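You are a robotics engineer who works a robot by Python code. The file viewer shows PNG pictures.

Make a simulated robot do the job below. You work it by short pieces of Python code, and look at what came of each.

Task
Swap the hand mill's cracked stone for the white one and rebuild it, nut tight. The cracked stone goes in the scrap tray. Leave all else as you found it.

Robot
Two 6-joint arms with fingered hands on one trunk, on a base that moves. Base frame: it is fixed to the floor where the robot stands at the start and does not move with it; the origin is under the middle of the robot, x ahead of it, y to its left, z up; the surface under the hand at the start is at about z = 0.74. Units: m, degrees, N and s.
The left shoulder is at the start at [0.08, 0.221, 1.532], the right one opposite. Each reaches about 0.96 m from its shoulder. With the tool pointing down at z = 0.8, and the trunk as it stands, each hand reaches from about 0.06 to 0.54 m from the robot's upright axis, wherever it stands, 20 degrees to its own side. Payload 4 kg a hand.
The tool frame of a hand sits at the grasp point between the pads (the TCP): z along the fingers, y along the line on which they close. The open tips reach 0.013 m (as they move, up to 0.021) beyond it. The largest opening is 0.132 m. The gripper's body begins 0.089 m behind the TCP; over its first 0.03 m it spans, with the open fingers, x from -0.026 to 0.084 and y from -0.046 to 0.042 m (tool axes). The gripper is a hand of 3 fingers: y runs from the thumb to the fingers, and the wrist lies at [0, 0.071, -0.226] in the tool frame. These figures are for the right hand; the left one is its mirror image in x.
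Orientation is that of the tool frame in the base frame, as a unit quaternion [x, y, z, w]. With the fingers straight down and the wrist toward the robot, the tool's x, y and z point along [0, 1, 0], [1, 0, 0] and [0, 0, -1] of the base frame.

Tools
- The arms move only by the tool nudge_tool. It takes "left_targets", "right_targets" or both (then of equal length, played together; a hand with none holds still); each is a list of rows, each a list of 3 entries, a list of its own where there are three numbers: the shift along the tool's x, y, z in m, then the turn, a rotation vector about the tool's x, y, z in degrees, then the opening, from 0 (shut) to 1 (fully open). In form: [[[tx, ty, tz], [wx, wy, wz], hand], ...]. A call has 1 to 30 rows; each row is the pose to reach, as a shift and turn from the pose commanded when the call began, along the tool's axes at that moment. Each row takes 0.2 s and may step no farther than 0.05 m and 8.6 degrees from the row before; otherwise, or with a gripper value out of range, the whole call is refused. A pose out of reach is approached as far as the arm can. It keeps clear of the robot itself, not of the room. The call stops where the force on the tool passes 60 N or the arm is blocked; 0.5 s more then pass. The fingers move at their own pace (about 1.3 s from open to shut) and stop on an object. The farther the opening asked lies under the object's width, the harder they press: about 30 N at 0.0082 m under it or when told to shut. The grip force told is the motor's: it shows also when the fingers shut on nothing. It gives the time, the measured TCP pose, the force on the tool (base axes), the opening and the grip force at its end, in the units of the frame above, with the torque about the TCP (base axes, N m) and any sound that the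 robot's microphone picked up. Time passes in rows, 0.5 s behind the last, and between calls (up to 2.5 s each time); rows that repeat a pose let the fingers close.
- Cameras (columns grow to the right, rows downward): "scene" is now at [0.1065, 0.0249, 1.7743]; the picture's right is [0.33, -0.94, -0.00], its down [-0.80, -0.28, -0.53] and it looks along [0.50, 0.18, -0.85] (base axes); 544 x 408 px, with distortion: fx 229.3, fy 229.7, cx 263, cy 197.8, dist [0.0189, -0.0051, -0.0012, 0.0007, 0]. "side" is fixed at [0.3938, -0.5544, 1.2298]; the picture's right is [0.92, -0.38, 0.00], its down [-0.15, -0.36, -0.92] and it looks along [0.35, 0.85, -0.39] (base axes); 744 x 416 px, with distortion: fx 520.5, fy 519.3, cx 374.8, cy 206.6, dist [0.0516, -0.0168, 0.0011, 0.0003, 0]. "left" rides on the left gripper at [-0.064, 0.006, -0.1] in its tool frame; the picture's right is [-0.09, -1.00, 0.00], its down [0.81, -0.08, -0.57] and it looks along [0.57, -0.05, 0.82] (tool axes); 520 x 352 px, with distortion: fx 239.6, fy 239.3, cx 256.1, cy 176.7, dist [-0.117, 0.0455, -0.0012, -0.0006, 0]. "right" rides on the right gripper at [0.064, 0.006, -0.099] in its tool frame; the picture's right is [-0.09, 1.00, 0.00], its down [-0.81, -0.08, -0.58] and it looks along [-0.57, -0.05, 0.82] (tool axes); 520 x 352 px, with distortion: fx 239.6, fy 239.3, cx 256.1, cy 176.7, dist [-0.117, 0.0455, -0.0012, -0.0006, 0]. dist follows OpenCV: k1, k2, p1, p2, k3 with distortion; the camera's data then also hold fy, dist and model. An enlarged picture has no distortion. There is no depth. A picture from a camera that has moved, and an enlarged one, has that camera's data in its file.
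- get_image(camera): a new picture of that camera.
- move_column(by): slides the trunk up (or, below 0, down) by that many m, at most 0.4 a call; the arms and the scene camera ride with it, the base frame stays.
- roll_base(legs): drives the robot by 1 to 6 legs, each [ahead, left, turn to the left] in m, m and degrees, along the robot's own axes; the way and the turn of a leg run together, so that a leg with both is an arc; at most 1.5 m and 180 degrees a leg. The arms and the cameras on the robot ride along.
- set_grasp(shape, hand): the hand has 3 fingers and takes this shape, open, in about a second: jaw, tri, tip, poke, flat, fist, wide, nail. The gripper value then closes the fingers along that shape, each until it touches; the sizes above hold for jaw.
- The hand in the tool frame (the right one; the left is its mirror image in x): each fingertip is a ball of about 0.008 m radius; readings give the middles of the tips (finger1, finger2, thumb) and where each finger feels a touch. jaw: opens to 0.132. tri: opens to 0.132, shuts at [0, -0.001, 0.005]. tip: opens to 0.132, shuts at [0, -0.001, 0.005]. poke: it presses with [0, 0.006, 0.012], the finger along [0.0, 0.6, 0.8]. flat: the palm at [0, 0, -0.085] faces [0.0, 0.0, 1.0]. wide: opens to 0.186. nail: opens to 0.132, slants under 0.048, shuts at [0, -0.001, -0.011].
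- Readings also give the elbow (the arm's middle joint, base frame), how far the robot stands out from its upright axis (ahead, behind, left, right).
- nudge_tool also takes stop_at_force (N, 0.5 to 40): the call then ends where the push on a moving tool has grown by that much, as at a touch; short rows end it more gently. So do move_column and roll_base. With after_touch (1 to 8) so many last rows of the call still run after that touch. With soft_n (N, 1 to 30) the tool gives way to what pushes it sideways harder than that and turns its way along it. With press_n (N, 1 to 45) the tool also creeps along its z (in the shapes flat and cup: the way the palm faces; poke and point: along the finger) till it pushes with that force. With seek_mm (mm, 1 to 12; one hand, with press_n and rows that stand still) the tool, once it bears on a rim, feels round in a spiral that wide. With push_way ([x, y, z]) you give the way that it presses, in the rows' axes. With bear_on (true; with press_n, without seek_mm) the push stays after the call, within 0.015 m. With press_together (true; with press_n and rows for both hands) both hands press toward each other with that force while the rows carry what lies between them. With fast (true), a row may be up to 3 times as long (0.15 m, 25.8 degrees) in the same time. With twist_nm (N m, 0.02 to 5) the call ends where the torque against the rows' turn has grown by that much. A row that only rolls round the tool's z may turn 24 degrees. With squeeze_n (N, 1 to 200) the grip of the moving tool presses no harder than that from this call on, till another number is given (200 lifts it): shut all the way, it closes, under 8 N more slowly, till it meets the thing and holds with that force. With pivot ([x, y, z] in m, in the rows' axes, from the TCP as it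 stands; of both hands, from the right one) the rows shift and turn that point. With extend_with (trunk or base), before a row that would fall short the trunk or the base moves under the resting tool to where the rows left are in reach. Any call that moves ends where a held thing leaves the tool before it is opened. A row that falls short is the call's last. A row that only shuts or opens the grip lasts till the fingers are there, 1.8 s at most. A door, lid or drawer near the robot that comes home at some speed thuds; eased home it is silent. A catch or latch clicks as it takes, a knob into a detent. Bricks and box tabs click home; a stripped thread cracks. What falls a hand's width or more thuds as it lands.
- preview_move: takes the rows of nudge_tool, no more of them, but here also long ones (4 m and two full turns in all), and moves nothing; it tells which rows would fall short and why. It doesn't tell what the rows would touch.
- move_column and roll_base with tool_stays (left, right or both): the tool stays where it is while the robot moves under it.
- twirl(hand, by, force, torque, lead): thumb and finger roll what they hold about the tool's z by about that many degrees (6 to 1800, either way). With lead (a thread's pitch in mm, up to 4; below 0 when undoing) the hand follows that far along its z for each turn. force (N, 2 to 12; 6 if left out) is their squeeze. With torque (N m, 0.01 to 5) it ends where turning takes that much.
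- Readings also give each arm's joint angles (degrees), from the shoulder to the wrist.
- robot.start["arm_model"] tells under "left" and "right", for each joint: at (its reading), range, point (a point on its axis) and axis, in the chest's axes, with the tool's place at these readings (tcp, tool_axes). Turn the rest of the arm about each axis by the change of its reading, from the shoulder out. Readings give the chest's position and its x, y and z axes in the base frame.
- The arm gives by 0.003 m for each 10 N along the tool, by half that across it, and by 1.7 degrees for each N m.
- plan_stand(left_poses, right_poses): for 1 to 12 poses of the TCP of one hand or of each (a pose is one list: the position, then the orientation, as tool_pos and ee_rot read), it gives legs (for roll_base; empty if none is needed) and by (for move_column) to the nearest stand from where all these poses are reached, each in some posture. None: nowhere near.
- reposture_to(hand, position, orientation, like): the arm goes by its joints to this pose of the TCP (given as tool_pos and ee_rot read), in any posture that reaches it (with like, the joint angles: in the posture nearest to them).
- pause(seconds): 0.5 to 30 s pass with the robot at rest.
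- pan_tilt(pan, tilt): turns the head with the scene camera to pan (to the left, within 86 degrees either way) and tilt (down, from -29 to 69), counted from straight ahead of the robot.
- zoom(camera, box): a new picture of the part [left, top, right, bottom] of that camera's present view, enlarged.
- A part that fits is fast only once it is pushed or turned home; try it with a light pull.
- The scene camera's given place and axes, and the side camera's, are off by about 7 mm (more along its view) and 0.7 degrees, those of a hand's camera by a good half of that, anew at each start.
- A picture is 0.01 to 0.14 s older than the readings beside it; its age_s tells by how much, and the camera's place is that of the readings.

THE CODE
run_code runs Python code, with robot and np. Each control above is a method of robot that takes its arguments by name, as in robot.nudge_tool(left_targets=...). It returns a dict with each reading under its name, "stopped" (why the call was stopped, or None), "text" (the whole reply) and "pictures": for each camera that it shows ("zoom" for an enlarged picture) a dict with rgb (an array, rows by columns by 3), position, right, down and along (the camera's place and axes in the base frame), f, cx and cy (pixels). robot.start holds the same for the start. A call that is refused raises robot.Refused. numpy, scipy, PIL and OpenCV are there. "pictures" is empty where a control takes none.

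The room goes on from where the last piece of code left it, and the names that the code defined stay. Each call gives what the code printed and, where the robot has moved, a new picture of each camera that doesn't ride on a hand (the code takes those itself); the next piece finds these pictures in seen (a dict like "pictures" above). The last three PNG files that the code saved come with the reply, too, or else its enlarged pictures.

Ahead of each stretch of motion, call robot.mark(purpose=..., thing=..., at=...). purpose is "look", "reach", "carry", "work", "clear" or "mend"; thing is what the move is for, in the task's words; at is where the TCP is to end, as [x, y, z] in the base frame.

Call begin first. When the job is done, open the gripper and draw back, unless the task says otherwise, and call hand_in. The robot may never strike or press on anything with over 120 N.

Request:
begin()

```text
The code runs in /workdir/runs/start0.
t: 0.0
left_tool_pos: [0.7279, 0.2204, 1.0072]
left_ee_rot: [0.686, 0.685, 0.175, 0.175]
left_contact_force: [-1.1, -0.6, 0.0]
left_torque: [-0.01, 0.01, 0.02]
left_grip_width: 0.1319
left_finger_force: 0.1
left_shape: jaw
left_fingertips: [[-0.0118, 0.075, 0.0047], [0.0121, 0.0743, 0.0052], [0.0003, -0.0754, 0.0043]]
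left_joint angles: [0.0, 36.6, 0.0, 57.8, 0.0, -105.6, 0.0]
left_elbow: [0.33, 0.2209, 1.254]
right_tool_pos: [0.6647, -0.1563, 1.0059]
right_ee_rot: [0.707, 0.707, -0.001, 0.0]
right_contact_force: [-0.6, -0.1, -0.3]
right_torque: [-0.01, -0.01, 0.01]
right_grip_width: 0.1317
right_finger_force: 0.1
right_shape: jaw
right_fingertips: [[0.0118, 0.0742, 0.0053], [-0.0122, 0.0736, 0.0045], [0.0004, -0.0758, 0.0039]]
right_joint angles: [-5.8, 55.9, 0.0, 20.2, 4.1, -115.7, 6.2]
right_elbow: [0.4108, -0.187, 1.3545]
trunk travel left (down, up): [-0.785, 0.055]
robot x, y, heading: [-0.0036, -0.0016, -0.1]
stands out: [0.807, 0.29, 0.293, 0.299]
chest position: [0.0054, -0.0002, 1.533]
chest axes: [[1.0, 0.0, -0.0039], [0.0, 1.0, -0.0002], [0.0039, 0.0002, 1.0]]
head pan, tilt: [19.4, 57.5]
at 0 s; pictures: scene, side
```

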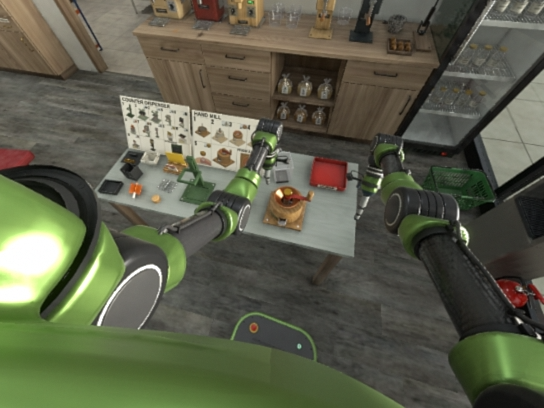

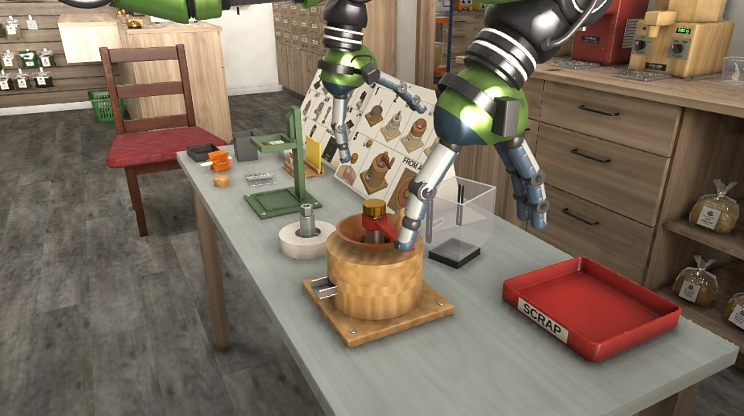

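```python
from PIL import Image
import os
print(robot.start.keys())
def save(p,name):
    Image.fromarray(np.asarray(p['rgb']).astype(np.uint8)).save(name)
r=robot.zoom(camera='scene',box=[180,100,280,180]); save(r['pictures']['zoom'],'a.png'); print(r['text'])
r=robot.zoom(camera='scene',box=[240,150,340,240]); save(r['pictures']['zoom'],'b.png')
r=robot.zoom(camera='side',box=[270,180,470,360]); save(r['pictures']['zoom'],'c.png')
print(r['pictures']['zoom']['rgb'].shape)
print(robot.start['arm_model'])
```

```text
dict_keys(['stopped', 'text', 't', 'left_tool_pos', 'left_ee_rot', 'left_contact_force', 'left_torque', 'left_grip_width', 'left_finger_force', 'left_shape', 'left_fingertips', 'left_joint angles', 'left_elbow', 'right_tool_pos', 'right_ee_rot', 'right_contact_force', 'right_torque', 'right_grip_width', 'right_finger_force', 'right_shape', 'right_fingertips', 'right_joint angles', 'right_elbow', 'trunk travel left (down, up)', 'robot x, y, heading', 'stands out', 'chest position', 'chest axes', 'head pan, tilt', 'pictures', 'arm_model'])
5.15 times; it has an f, cx and cy of its own
(417, 744, 3)
{'left': {'at': [0.0, 36.55, 0.0, 57.83, -0.01, -105.57, -0.04], 'range': [[-107.0, 107.0], [-66.0, 124.0], [0.0, 0.0], [2.0, 147.0], [-164.0, 164.0], [-115.0, 115.0], [-172.0, 172.0]], 'point': [[0.0736, 0.2205, 0.1041], [0.074, 0.2205, 0.0005], [0.1414, 0.2205, -0.0896], [0.3289, 0.2206, -0.2772], [0.4411, 0.2206, -0.3062], [0.6729, 0.2205, -0.2876], [0.6596, 0.2206, -0.3563]], 'axis': [[-0.0039, -0.0002, 1.0], [0.0, -1.0, -0.0002], [0.0, 0.0, 0.0], [0.0, -1.0, -0.0002], [-0.9968, 0.0001, -0.0802], [0.0, -1.0, -0.0004], [0.1902, -0.0004, 0.9817]], 'slides': [False, False, False, False, False, False, False], 'tcp': [0.7206, 0.2206, -0.5191], 'tool_axes': [[0.0007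, 1.0, 0.0003], [0.8743, -0.0007, 0.4853], [0.4853, -0.0001, -0.8743]]}, 'right': {'at': [-5.79, 55.87, 0.0, 20.16, 4.11, -115.71, 6.23], 'range': [[-107.0, 107.0], [-66.0, 124.0], [0.0, 0.0], [2.0, 147.0], [-164.0, 164.0], [-115.0, 115.0], [-172.0, 172.0]], 'point': [[0.0736, -0.2212, 0.104], [0.074, -0.2211, 0.0004], [0.1669, -0.2117, -0.0624], [0.4047, -0.1877, -0.1773], [0.5015, -0.1779, -0.2401], [0.7263, -0.1551, -0.2954], [0.6816, -0.1551, -0.3493]], 'axis': [[0.0039, 0.0002, -1.0], [0.1008, -0.9949, 0.0002], [0.0, 0.0, 0.0], [0.1008, -0.9949, 0.0002], [0.9664, 0.0979, -0.2376], [0.0836, -0.9941, -0.0694], [-0.6382, 0.0001, -0.7699]], 'slides': [False, False, False, False, False, False, False], 'tcp': [0.6569, -0.1551, -0.5214], 'tool_axes': [[-0.0001, 1.0, 0.0002], [1.0, 0.0001, 0.006], [0.006, 0.0002, -1.0]]}}
at 0 s; pictures: a.png, b.png, c.png
```

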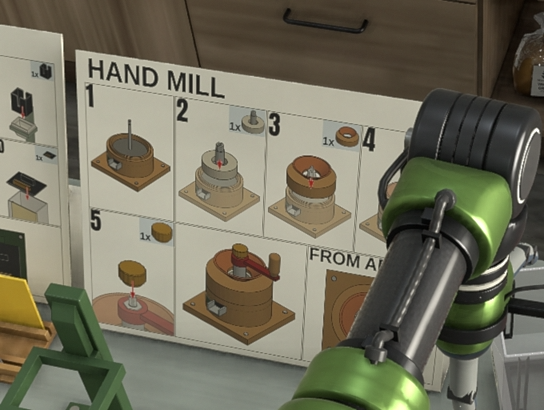

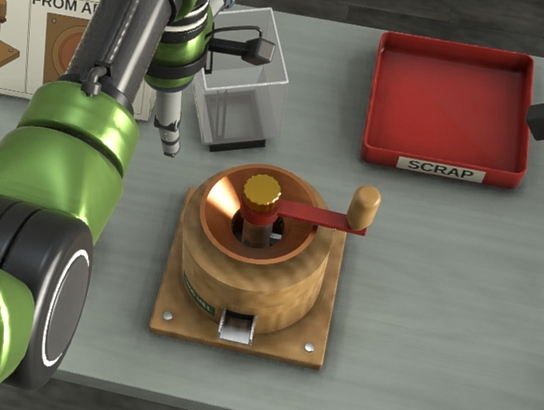

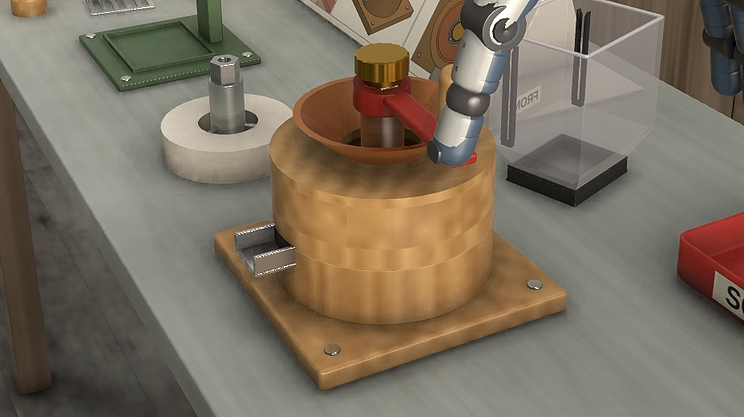

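```python
r=robot.zoom(camera='scene',box=[192,112,252,168]); save(r['pictures']['zoom'],'a.png'); print(r['text'])
r=robot.get_image(camera='left'); save(r['pictures']['left'],'b.png'); PL=r['pictures']['left']
print({k:v for k,v in PL.items() if k!='rgb'})
r=robot.get_image(camera='right'); save(r['pictures']['right'],'c.png'); PR=r['pictures']['right']
print({k:v for k,v in PR.items() if k!='rgb'})
for k in robot.start['pictures']: print(k,{a:v for a,v in robot.start['pictures'][k].items() if a!='rgb'})
```

```text
7.36 times; it has an f, cx and cy of its own
{'position': array([0.6866, 0.1559, 1.0963]), 'right': array([-0.874 , -0.0908, -0.4774]), 'down': array([-0.3407,  0.8149,  0.4689]), 'along': array([ 0.3465,  0.5724, -0.7431]), 'f': 239.6, 'cx': 256.1, 'cy': 176.7, 'fy': 239.3, 'dist': array([-0.117 ,  0.0455, -0.0012, -0.0006,  0.    ]), 'model': 'radial', 'age_s': 0.119}
{'position': array([ 0.6712, -0.091 ,  1.1034]), 'right': array([ 0.9957, -0.0927, -0.0035]), 'down': array([-0.0738, -0.8147,  0.5751]), 'along': array([-0.0561, -0.5724, -0.8181]), 'f': 239.6, 'cx': 256.1, 'cy': 176.7, 'fy': 239.3, 'dist': array([-0.117 ,  0.0455, -0.0012, -0.0006,  0.    ]), 'model': 'radial', 'age_s': 0.11}
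scene {'position': array([0.1065, 0.0249, 1.7743]), 'right': array([ 0.3325, -0.9431, -0.0011]), 'down': array([-0.7979, -0.2806, -0.5335]), 'along': array([ 0.5028,  0.1782, -0.8458]), 'f': 229.3, 'cx': 263.0, 'cy': 197.8, 'fy': 229.7, 'dist': array([ 0.0189, -0.0051, -0.0012,  0.0007,  0.    ]), 'model': 'radial', 'age_s': 0.089}
right {'position': array([ 0.6712, -0.091 ,  1.1034]), 'right': array([ 0.9957, -0.0927, -0.0035]), 'down': array([-0.0738, -0.8147,  0.5751]), 'along': array([-0.0561, -0.5724, -0.8181]), 'f': 239.6, 'cx': 256.1, 'cy': 176.7, 'fy': 239.3, 'dist': array([-0.117 ,  0.0455, -0.0012, -0.0006,  0.    ]), 'model': 'radial', 'age_s': 0.11}
left {'position': array([0.6866, 0.1559, 1.0963]), 'right': array([-0.874 , -0.0908, -0.4774]), 'down': array([-0.3407,  0.8149,  0.4689]), 'along': array([ 0.3465,  0.5724, -0.7431]), 'f': 239.6, 'cx': 256.1, 'cy': 176.7, 'fy': 239.3, 'dist': array([-0.117 ,  0.0455, -0.0012, -0.0006,  0.    ]), 'model': 'radial', 'age_s': 0.119}
side {'position': array([ 0.3938, -0.5544,  1.2298]), 'right': array([ 0.9233, -0.3841,  0.    ]), 'down': array([-0.1482, -0.3564, -0.9225]), 'along': array([ 0.3543,  0.8518, -0.386 ]), 'f': 520.5, 'cx': 374.8, 'cy': 206.6, 'fy': 519.3, 'dist': array([ 0.0516, -0.0168,  0.0011,  0.0003,  0.    ]), 'model': 'radial', 'age_s': 0.102}
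at 0 s; pictures: a.png, b.png, c.png
```

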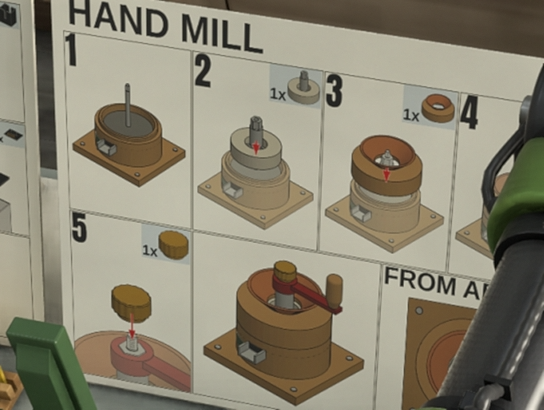

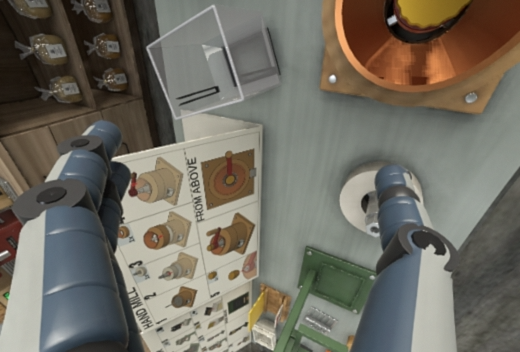

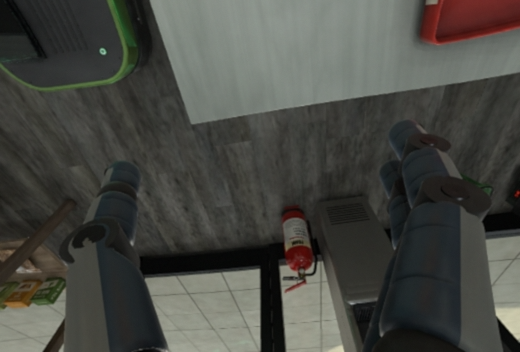

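```python
r=robot.zoom(camera='left',box=[110,120,280,290]); p=r['pictures']['zoom']; Image.fromarray(np.rot90(p['rgb'],-1).copy()).resize((900,900)).save('a.png'); print(r['text'])
r=robot.zoom(camera='left',box=[310,0,520,130]); save(r['pictures']['zoom'],'b.png')
r=robot.zoom(camera='side',box=[270,190,350,270]); save(r['pictures']['zoom'],'c.png')
```

```text
1.96 times; it has an f, cx and cy of its own
at 0 s; pictures: a.png, b.png, c.png
```

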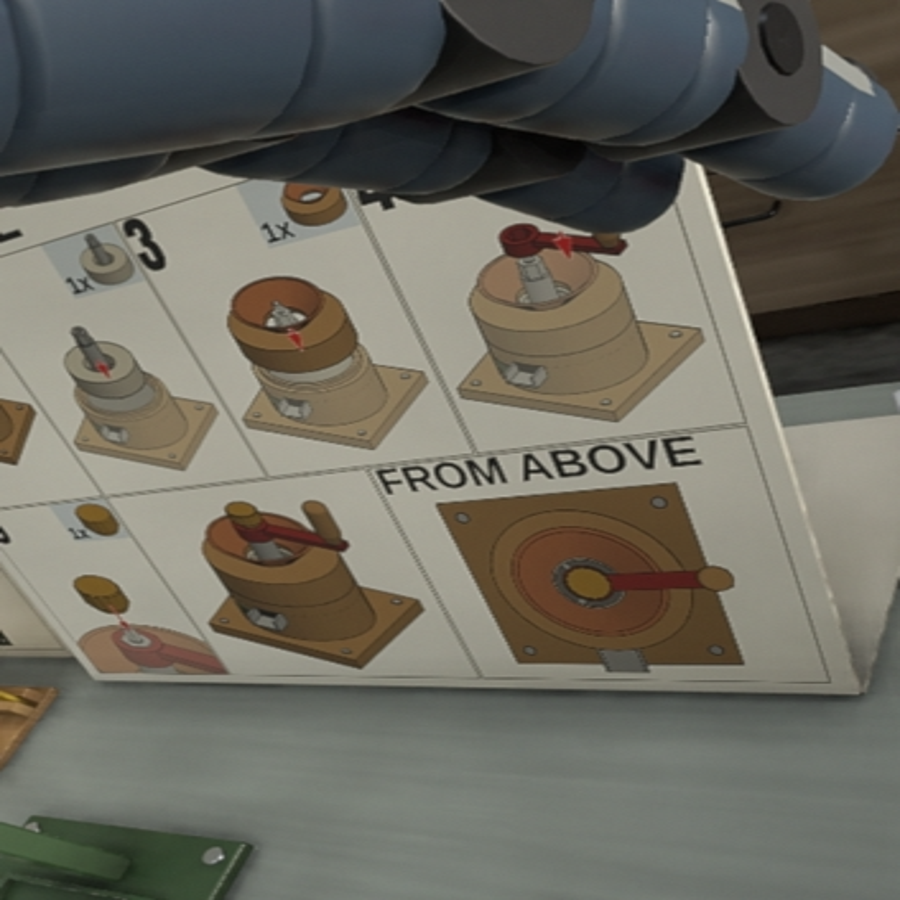

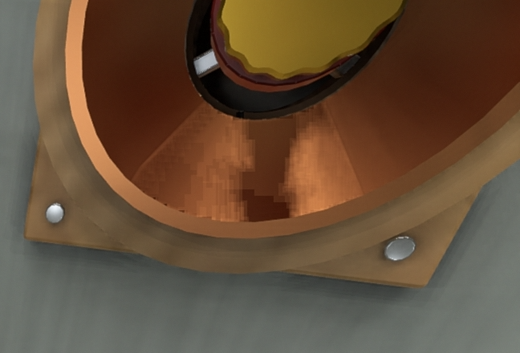

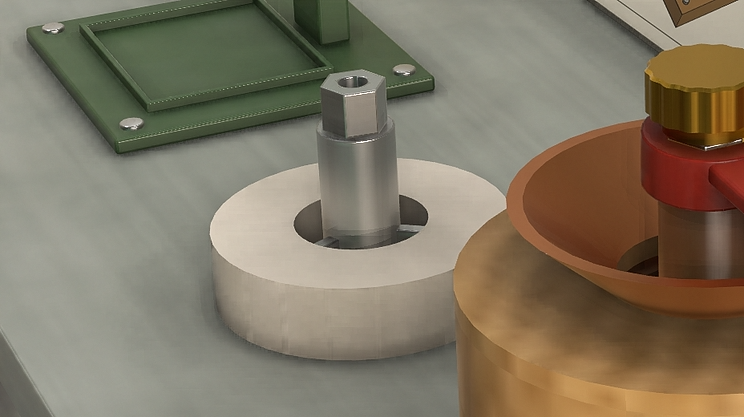

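```python
import cv2
from scipy.spatial.transform import Rotation as Rot
def ray(p,u,v):
    fy=p.get('fy',p['f'])
    if p.get('dist') is not None:
        K=np.array([[p['f'],0,p['cx']],[0,fy,p['cy']],[0,0,1.]])
        x,y=cv2.undistortPointsIter(np.array([[[u,v]]],float),K,np.array(p['dist'],float),None,None,(3,100,1e-9))[0,0] if hasattr(cv2,'undistortPointsIter') else cv2.undistortPoints(np.array([[[u,v]]],float),K,np.array(p['dist'],float))[0,0]
    else:
        x,y=(u-p['cx'])/p['f'],(v-p['cy'])/fy
    d=x*np.array(p['right'])+y*np.array(p['down'])+np.array(p['along'])
    return np.array(p['position'],float),d/np.linalg.norm(d)
def onz(p,u,v,z):
    o,d=ray(p,u,v); return o+d*(z-o[2])/d[2]
def proj(p,X):
    X=np.atleast_2d(X)-np.array(p['position'])
    z=X@p['along']; x=X@p['right']/z; y=X@p['down']/z
    if p.get('dist') is not None:
        k1,k2,p1,p2,k3=p['dist']; r2=x*x+y*y; s=1+k1*r2+k2*r2*r2+k3*r2**3
        x,y=x*s+2*p1*x*y+p2*(r2+2*x*x), y*s+p1*(r2+2*y*y)+2*p2*x*y
    return np.c_[p['f']*x+p['cx'],p.get('fy',p['f'])*y+p['cy']]
def tri(*obs):
    A=np.zeros((3,3));b=np.zeros(3);R=[]
    for p,u,v in obs:
        o,d=ray(p,u,v);M=np.eye(3)-np.outer(d,d);A+=M;b+=M@o;R.append((o,M))
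    X=np.linalg.solve(A,b)
    return X,[round(float(np.linalg.norm(M@(X-o))),4) for o,M in R]
def Z(cam,box,name=None,scale=1):
    p=robot.zoom(camera=cam,box=box)['pictures']['zoom']
    if name:
        im=Image.fromarray(p['rgb'])
        if scale!=1: im=im.resize((int(im.width*scale),int(im.height*scale)),Image.BICUBIC)
        im.save(name)
    return p
np.set_printoptions(precision=4,suppress=True)
S1=Z('scene',[255,175,325,240],'a.png',2)
D1=Z('side',[295,190,465,355],'b.png',2)
D2=Z('side',[335,192,425,260],'c.png',2)
for p in (S1,D1,D2): print({k:v for k,v in p.items() if k!='rgb'},p['rgb'].shape)
```

```text
{'position': array([0.1065, 0.0249, 1.7743]), 'right': array([ 0.3325, -0.9431, -0.0011]), 'down': array([-0.7979, -0.2806, -0.5335]), 'along': array([ 0.5028,  0.1782, -0.8458]), 'f': 1448.6, 'cx': 101.7, 'cy': 143.5, 'age_s': 0.089} (410, 544, 3)
{'position': array([ 0.3938, -0.5544,  1.2298]), 'right': array([ 0.9233, -0.3841,  0.    ]), 'down': array([-0.1482, -0.3564, -0.9225]), 'along': array([ 0.3543,  0.8518, -0.386 ]), 'f': 1318.2, 'cx': 358.9, 'cy': 42.0, 'age_s': 0.102} (417, 744, 3)
{'position': array([ 0.3938, -0.5544,  1.2298]), 'right': array([ 0.9233, -0.3841,  0.    ]), 'down': array([-0.1482, -0.3564, -0.9225]), 'along': array([ 0.3543,  0.8518, -0.386 ]), 'f': 3186.8, 'cx': 340.2, 'cy': 89.4, 'age_s': 0.102} (417, 744, 3)
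at 0 s; pictures: a.png, b.png, c.png
```

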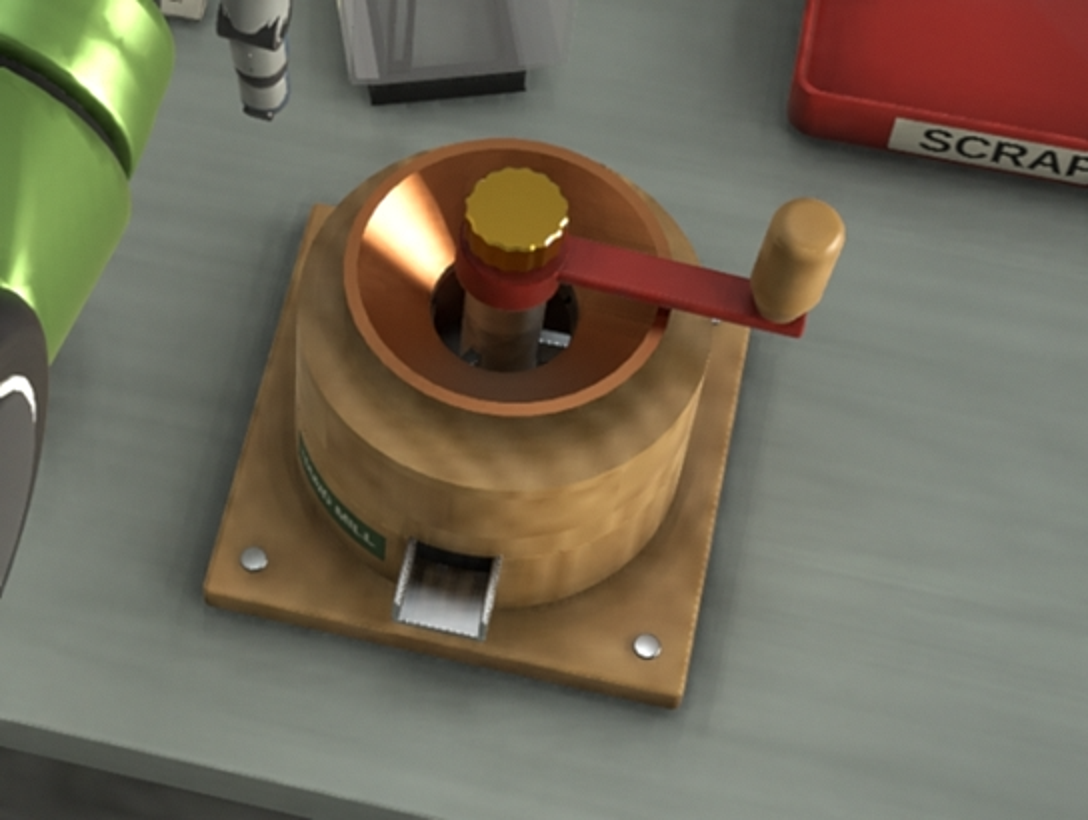

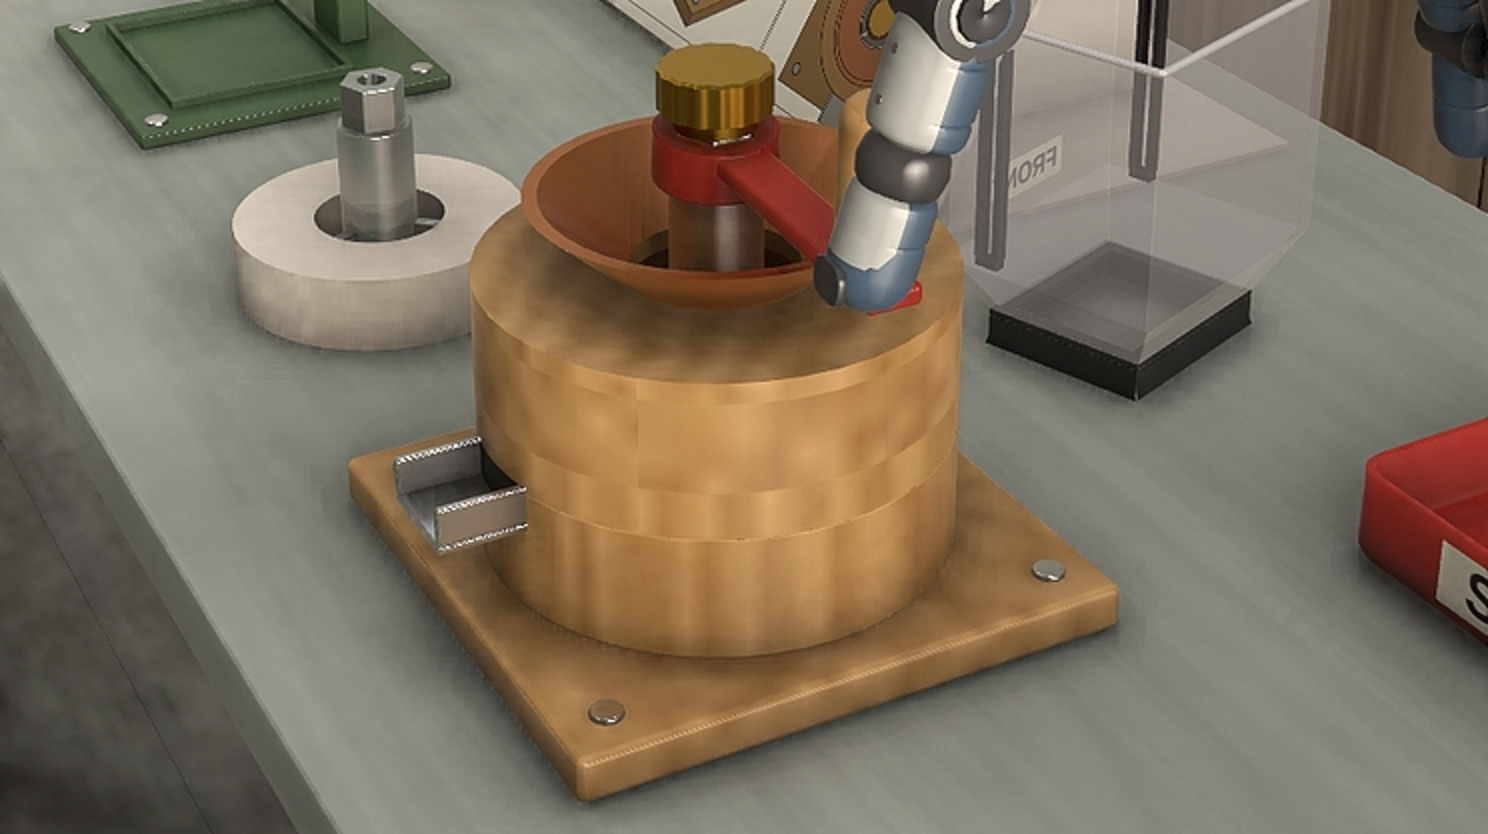

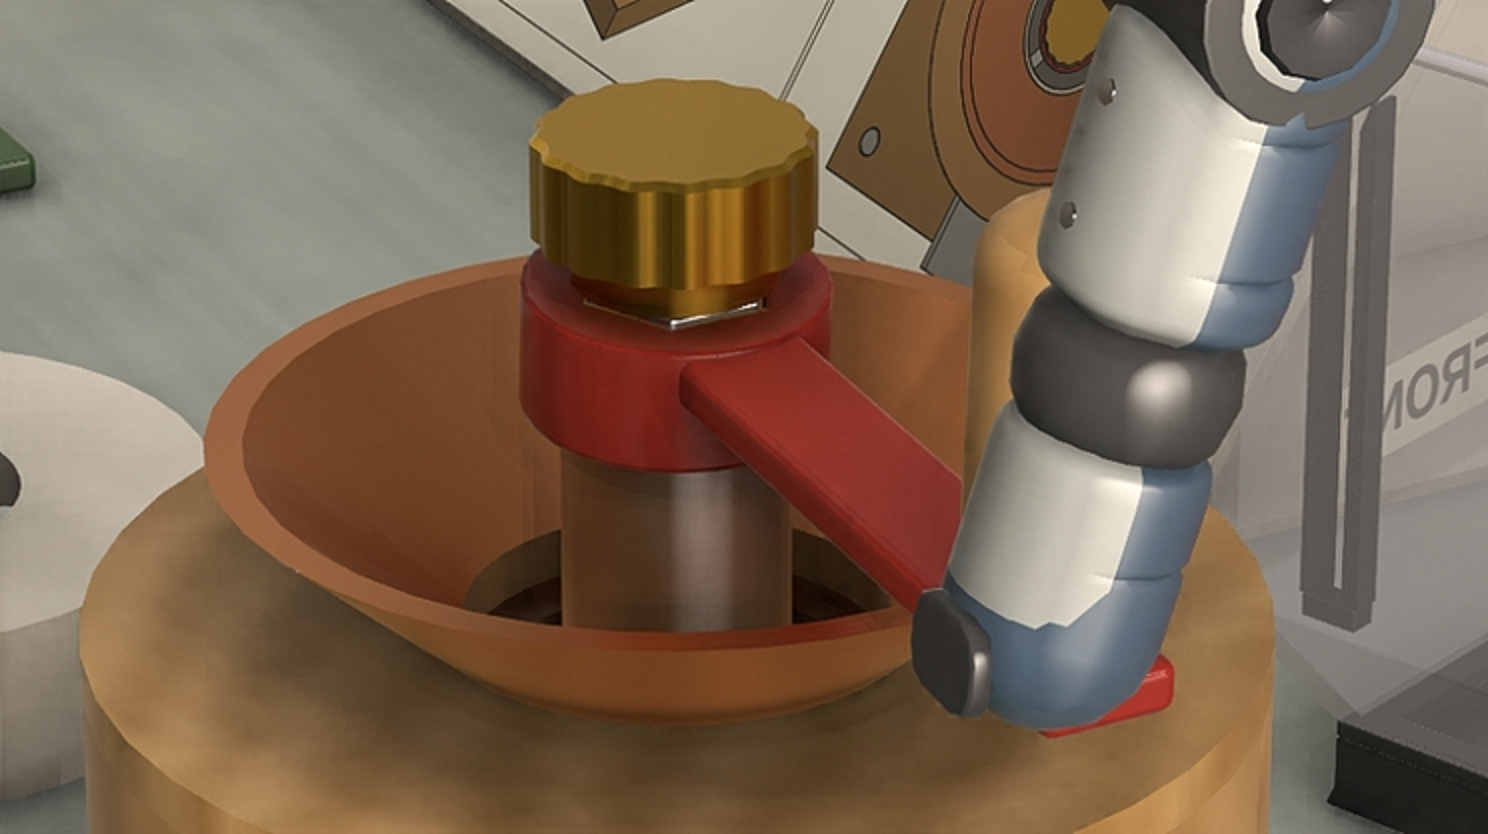

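```python
h=lambda a,s=2:(a+0.5)/s-0.5
def o(p,u,v,s=2): return (p,h(u,s),h(v,s))
print('nut top',tri(o(S1,517,209),o(D1,715,66)),tri(o(S1,517,209),o(D2,674,134)))
print('bolt FR',tri(o(S1,647,646),o(D1,606,711)))
print('bolt BR',tri(o(S1,712,320),o(D1,1048,569)))
print('corner FR top',tri(o(S1,682,700),o(D1,582,765)))
print('corner FL top',tri(o(S1,205,590),o(D1,350,461)))
print('crank end',tri(o(S1,806,317),o(D2,1170,662)))
print('spout',tri(o(S1,485,640),o(D1,440,553)), tri(o(S1,394,621),o(D1,397,493)))
L1=Z('left',[310,0,520,130],'a.png',2)
L2=Z('left',[330,150,440,250],'b.png',2)
D3=Z('side',[270,190,350,270],'c.png',2)
```

```text
nut top (array([0.6701, 0.1096, 0.9357]), [0.0013, 0.0013]) (array([0.6702, 0.1096, 0.9357]), [0.0013, 0.0013])
bolt FR (array([0.6006, 0.0241, 0.7831]), [0.0003, 0.0003])
bolt BR (array([0.7476, 0.0361, 0.7854]), [0.0002, 0.0002])
corner FR top (array([0.586 , 0.0062, 0.7807]), [0.0008, 0.0008])
corner FL top (array([0.5707, 0.189 , 0.779 ]), [0.0008, 0.0008])
crank end (array([0.6822, 0.0036, 0.9089]), [0.0023, 0.0023])
spout (array([0.5706, 0.0806, 0.8087]), [0.0002, 0.0002]) (array([0.5669, 0.1142, 0.8103]), [0.0005, 0.0005])
at 0 s; pictures: a.png, b.png, c.png
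```

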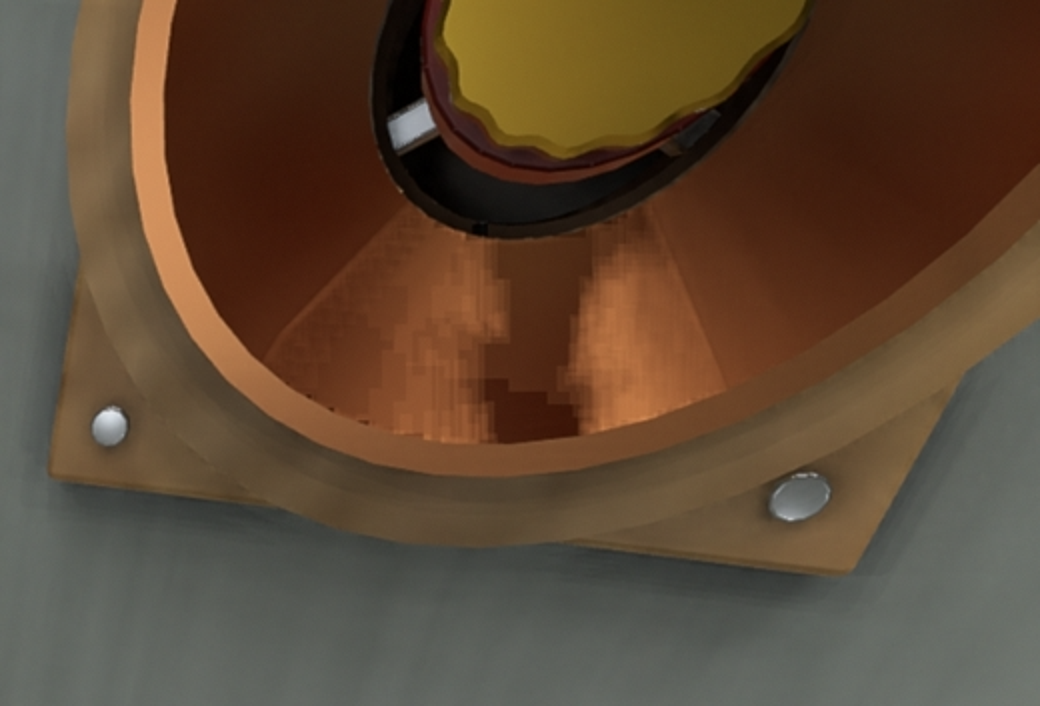

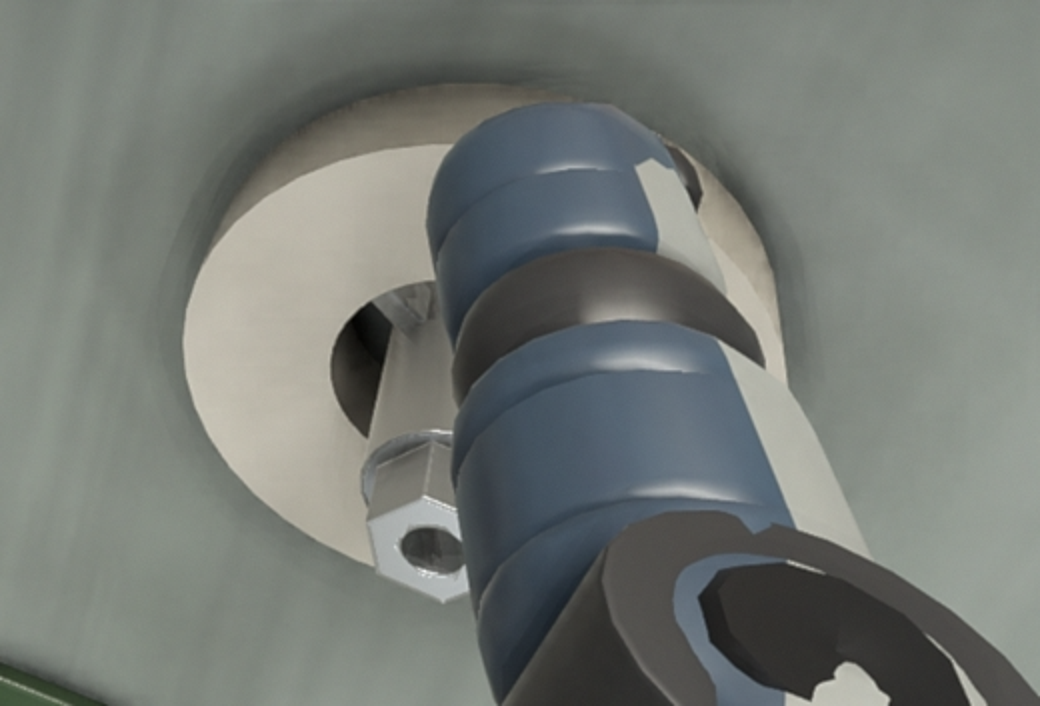

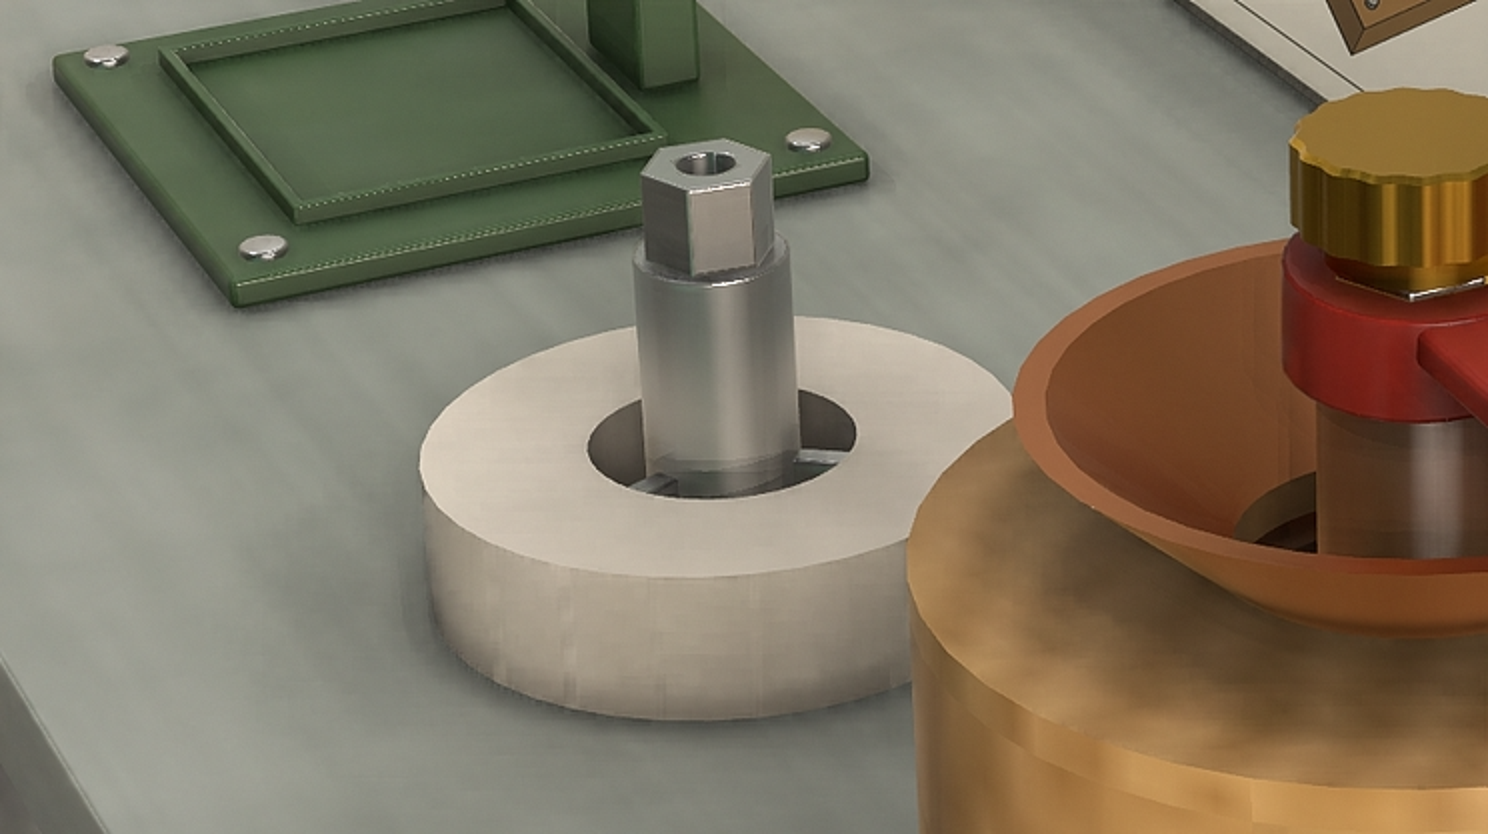

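```python
print('stone top',tri(o(L2,432,549),o(D3,706,163)))
print('bolt FL',tri(o(L1,800,496),o(S1,254,560)))
print('corner FL',tri(o(L1,852,570),o(S1,205,590)),tri(o(L1,852,570),o(D1,350,461)))
print('corner BL',tri(o(L1,52,470),o(S1,316,206)))
S2=Z('scene',[290,140,370,200],'a.png',2)
D4=Z('side',[490,240,744,416],'b.png',2)
S3=Z('scene',[220,140,380,270],'c.png',2)
```

```text
stone top (array([0.6329, 0.367 , 0.8369]), [0.0012, 0.0012])
bolt FL (array([0.5957, 0.1903, 0.7647]), [0.0125, 0.0125])
corner FL (array([0.5784, 0.2038, 0.763 ]), [0.0121, 0.0121]) (array([0.5779, 0.2161, 0.763 ]), [0.0, 0.0])
corner BL (array([0.7566, 0.2166, 0.7753]), [0.0117, 0.0117])
at 0 s; pictures: a.png, b.png, c.png
```

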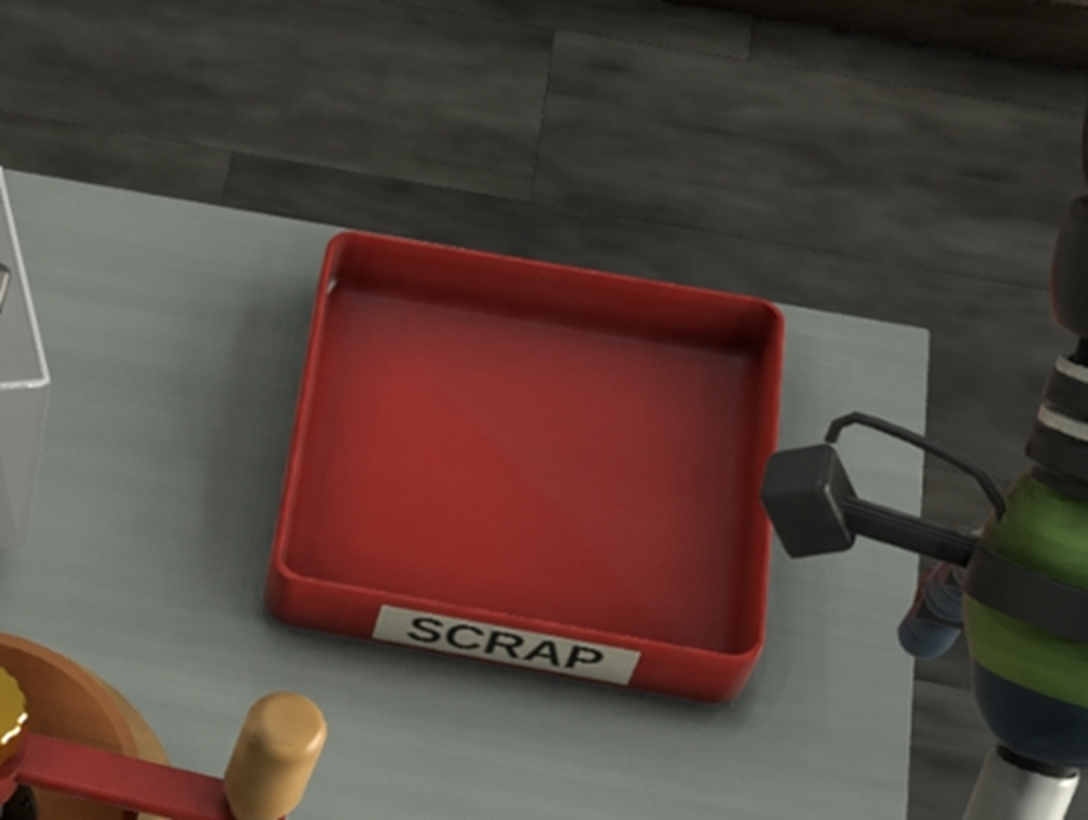

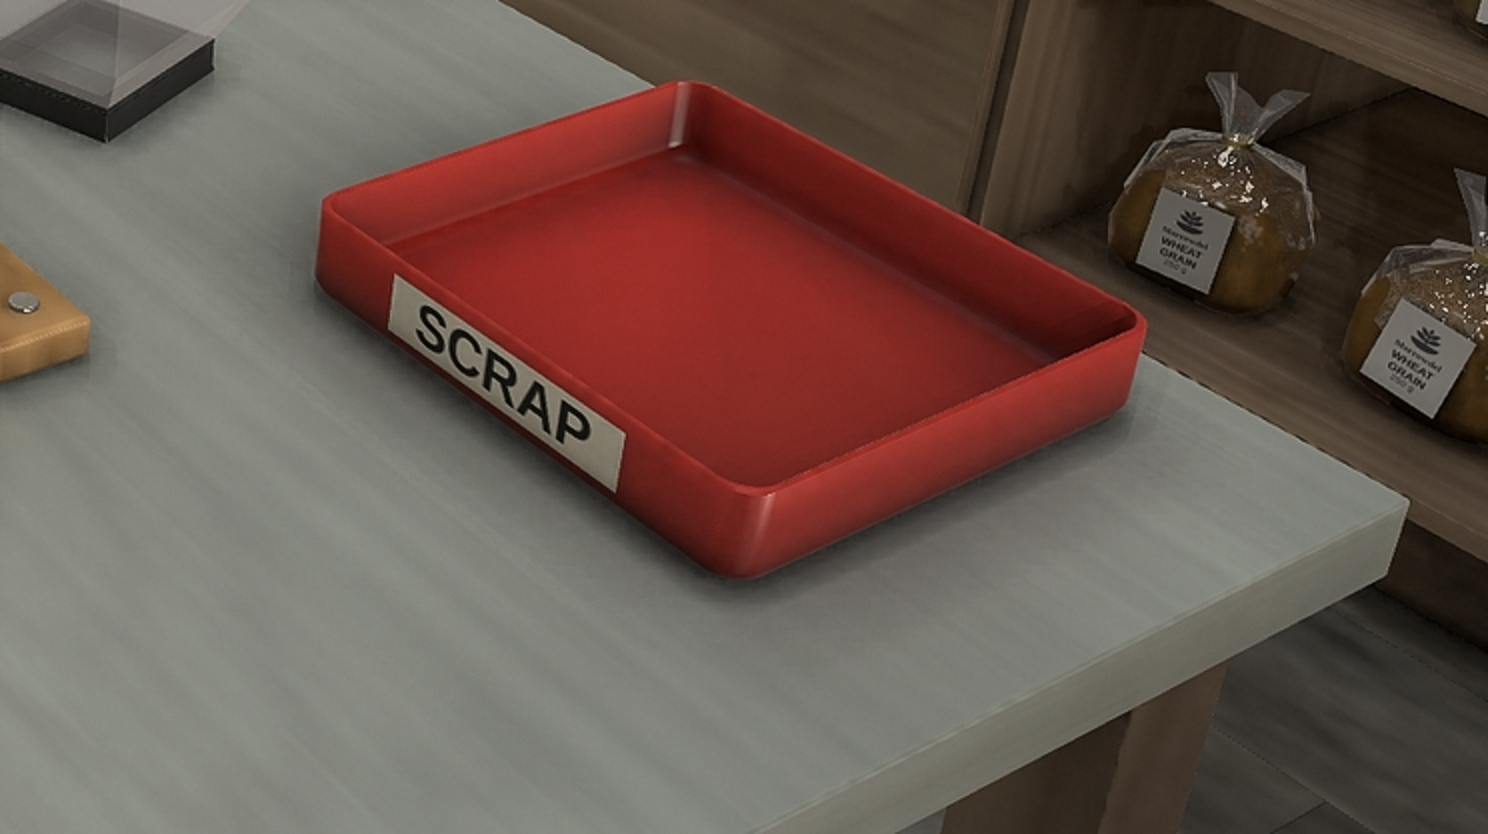

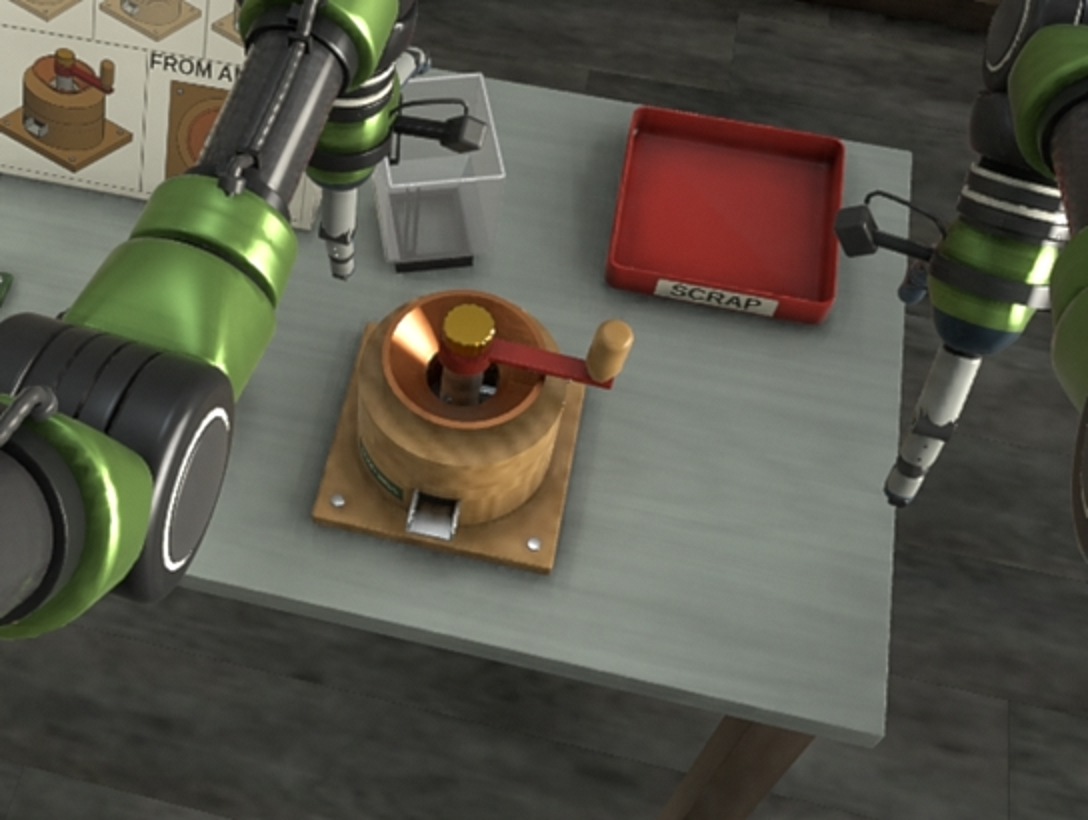

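```python
st=robot.start
def tips(r,hand):
    R=Rot.from_quat(r[hand+'_ee_rot']).as_matrix()
    return np.array(r[hand+'_tool_pos'])+np.array(r[hand+'_fingertips'])@R.T
TL,TR=tips(st,'left'),tips(st,'right')
from PIL import ImageDraw
def overlay(p,pts,name,s=2,rad=None,lines=None):
    im=Image.fromarray(p['rgb']).resize((p['rgb'].shape[1]*s,p['rgb'].shape[0]*s),Image.BICUBIC); d=ImageDraw.Draw(im)
    if pts is not None:
      for X in np.atleast_2d(pts):
        u,v=(proj(p,X)[0]+0.5)*s-0.5
        rr=3 if rad is None else s*p['f']*rad/((X-p['position'])@p['along'])
        if rr>0: d.ellipse([u-rr,v-rr,u+rr,v+rr],outline=(255,0,255))
    for Ls in (lines or []):
        uv=(proj(p,Ls)+0.5)*s-0.5
        d.line([tuple(a) for a in uv],fill=(0,255,255))
    im.save(name)
D5=Z('side',[320,110,570,260]); overlay(D5,np.r_[TL,TR],'a.png',2,0.008)
overlay(S3,np.r_[TL,TR],'b.png',2,0.008)
overlay(PL,TL,'c.png',3,0.008)
print(TL,TR)
```

```text
[[0.796  0.2085 1.039 ]
 [0.7956 0.2324 1.0383]
 [0.6638 0.2208 0.9673]] [[ 0.7389 -0.1445  1.0005]
 [ 0.7383 -0.1685  1.0013]
 [ 0.5889 -0.1559  1.0021]]
at 0 s; pictures: a.png, b.png, c.png
```

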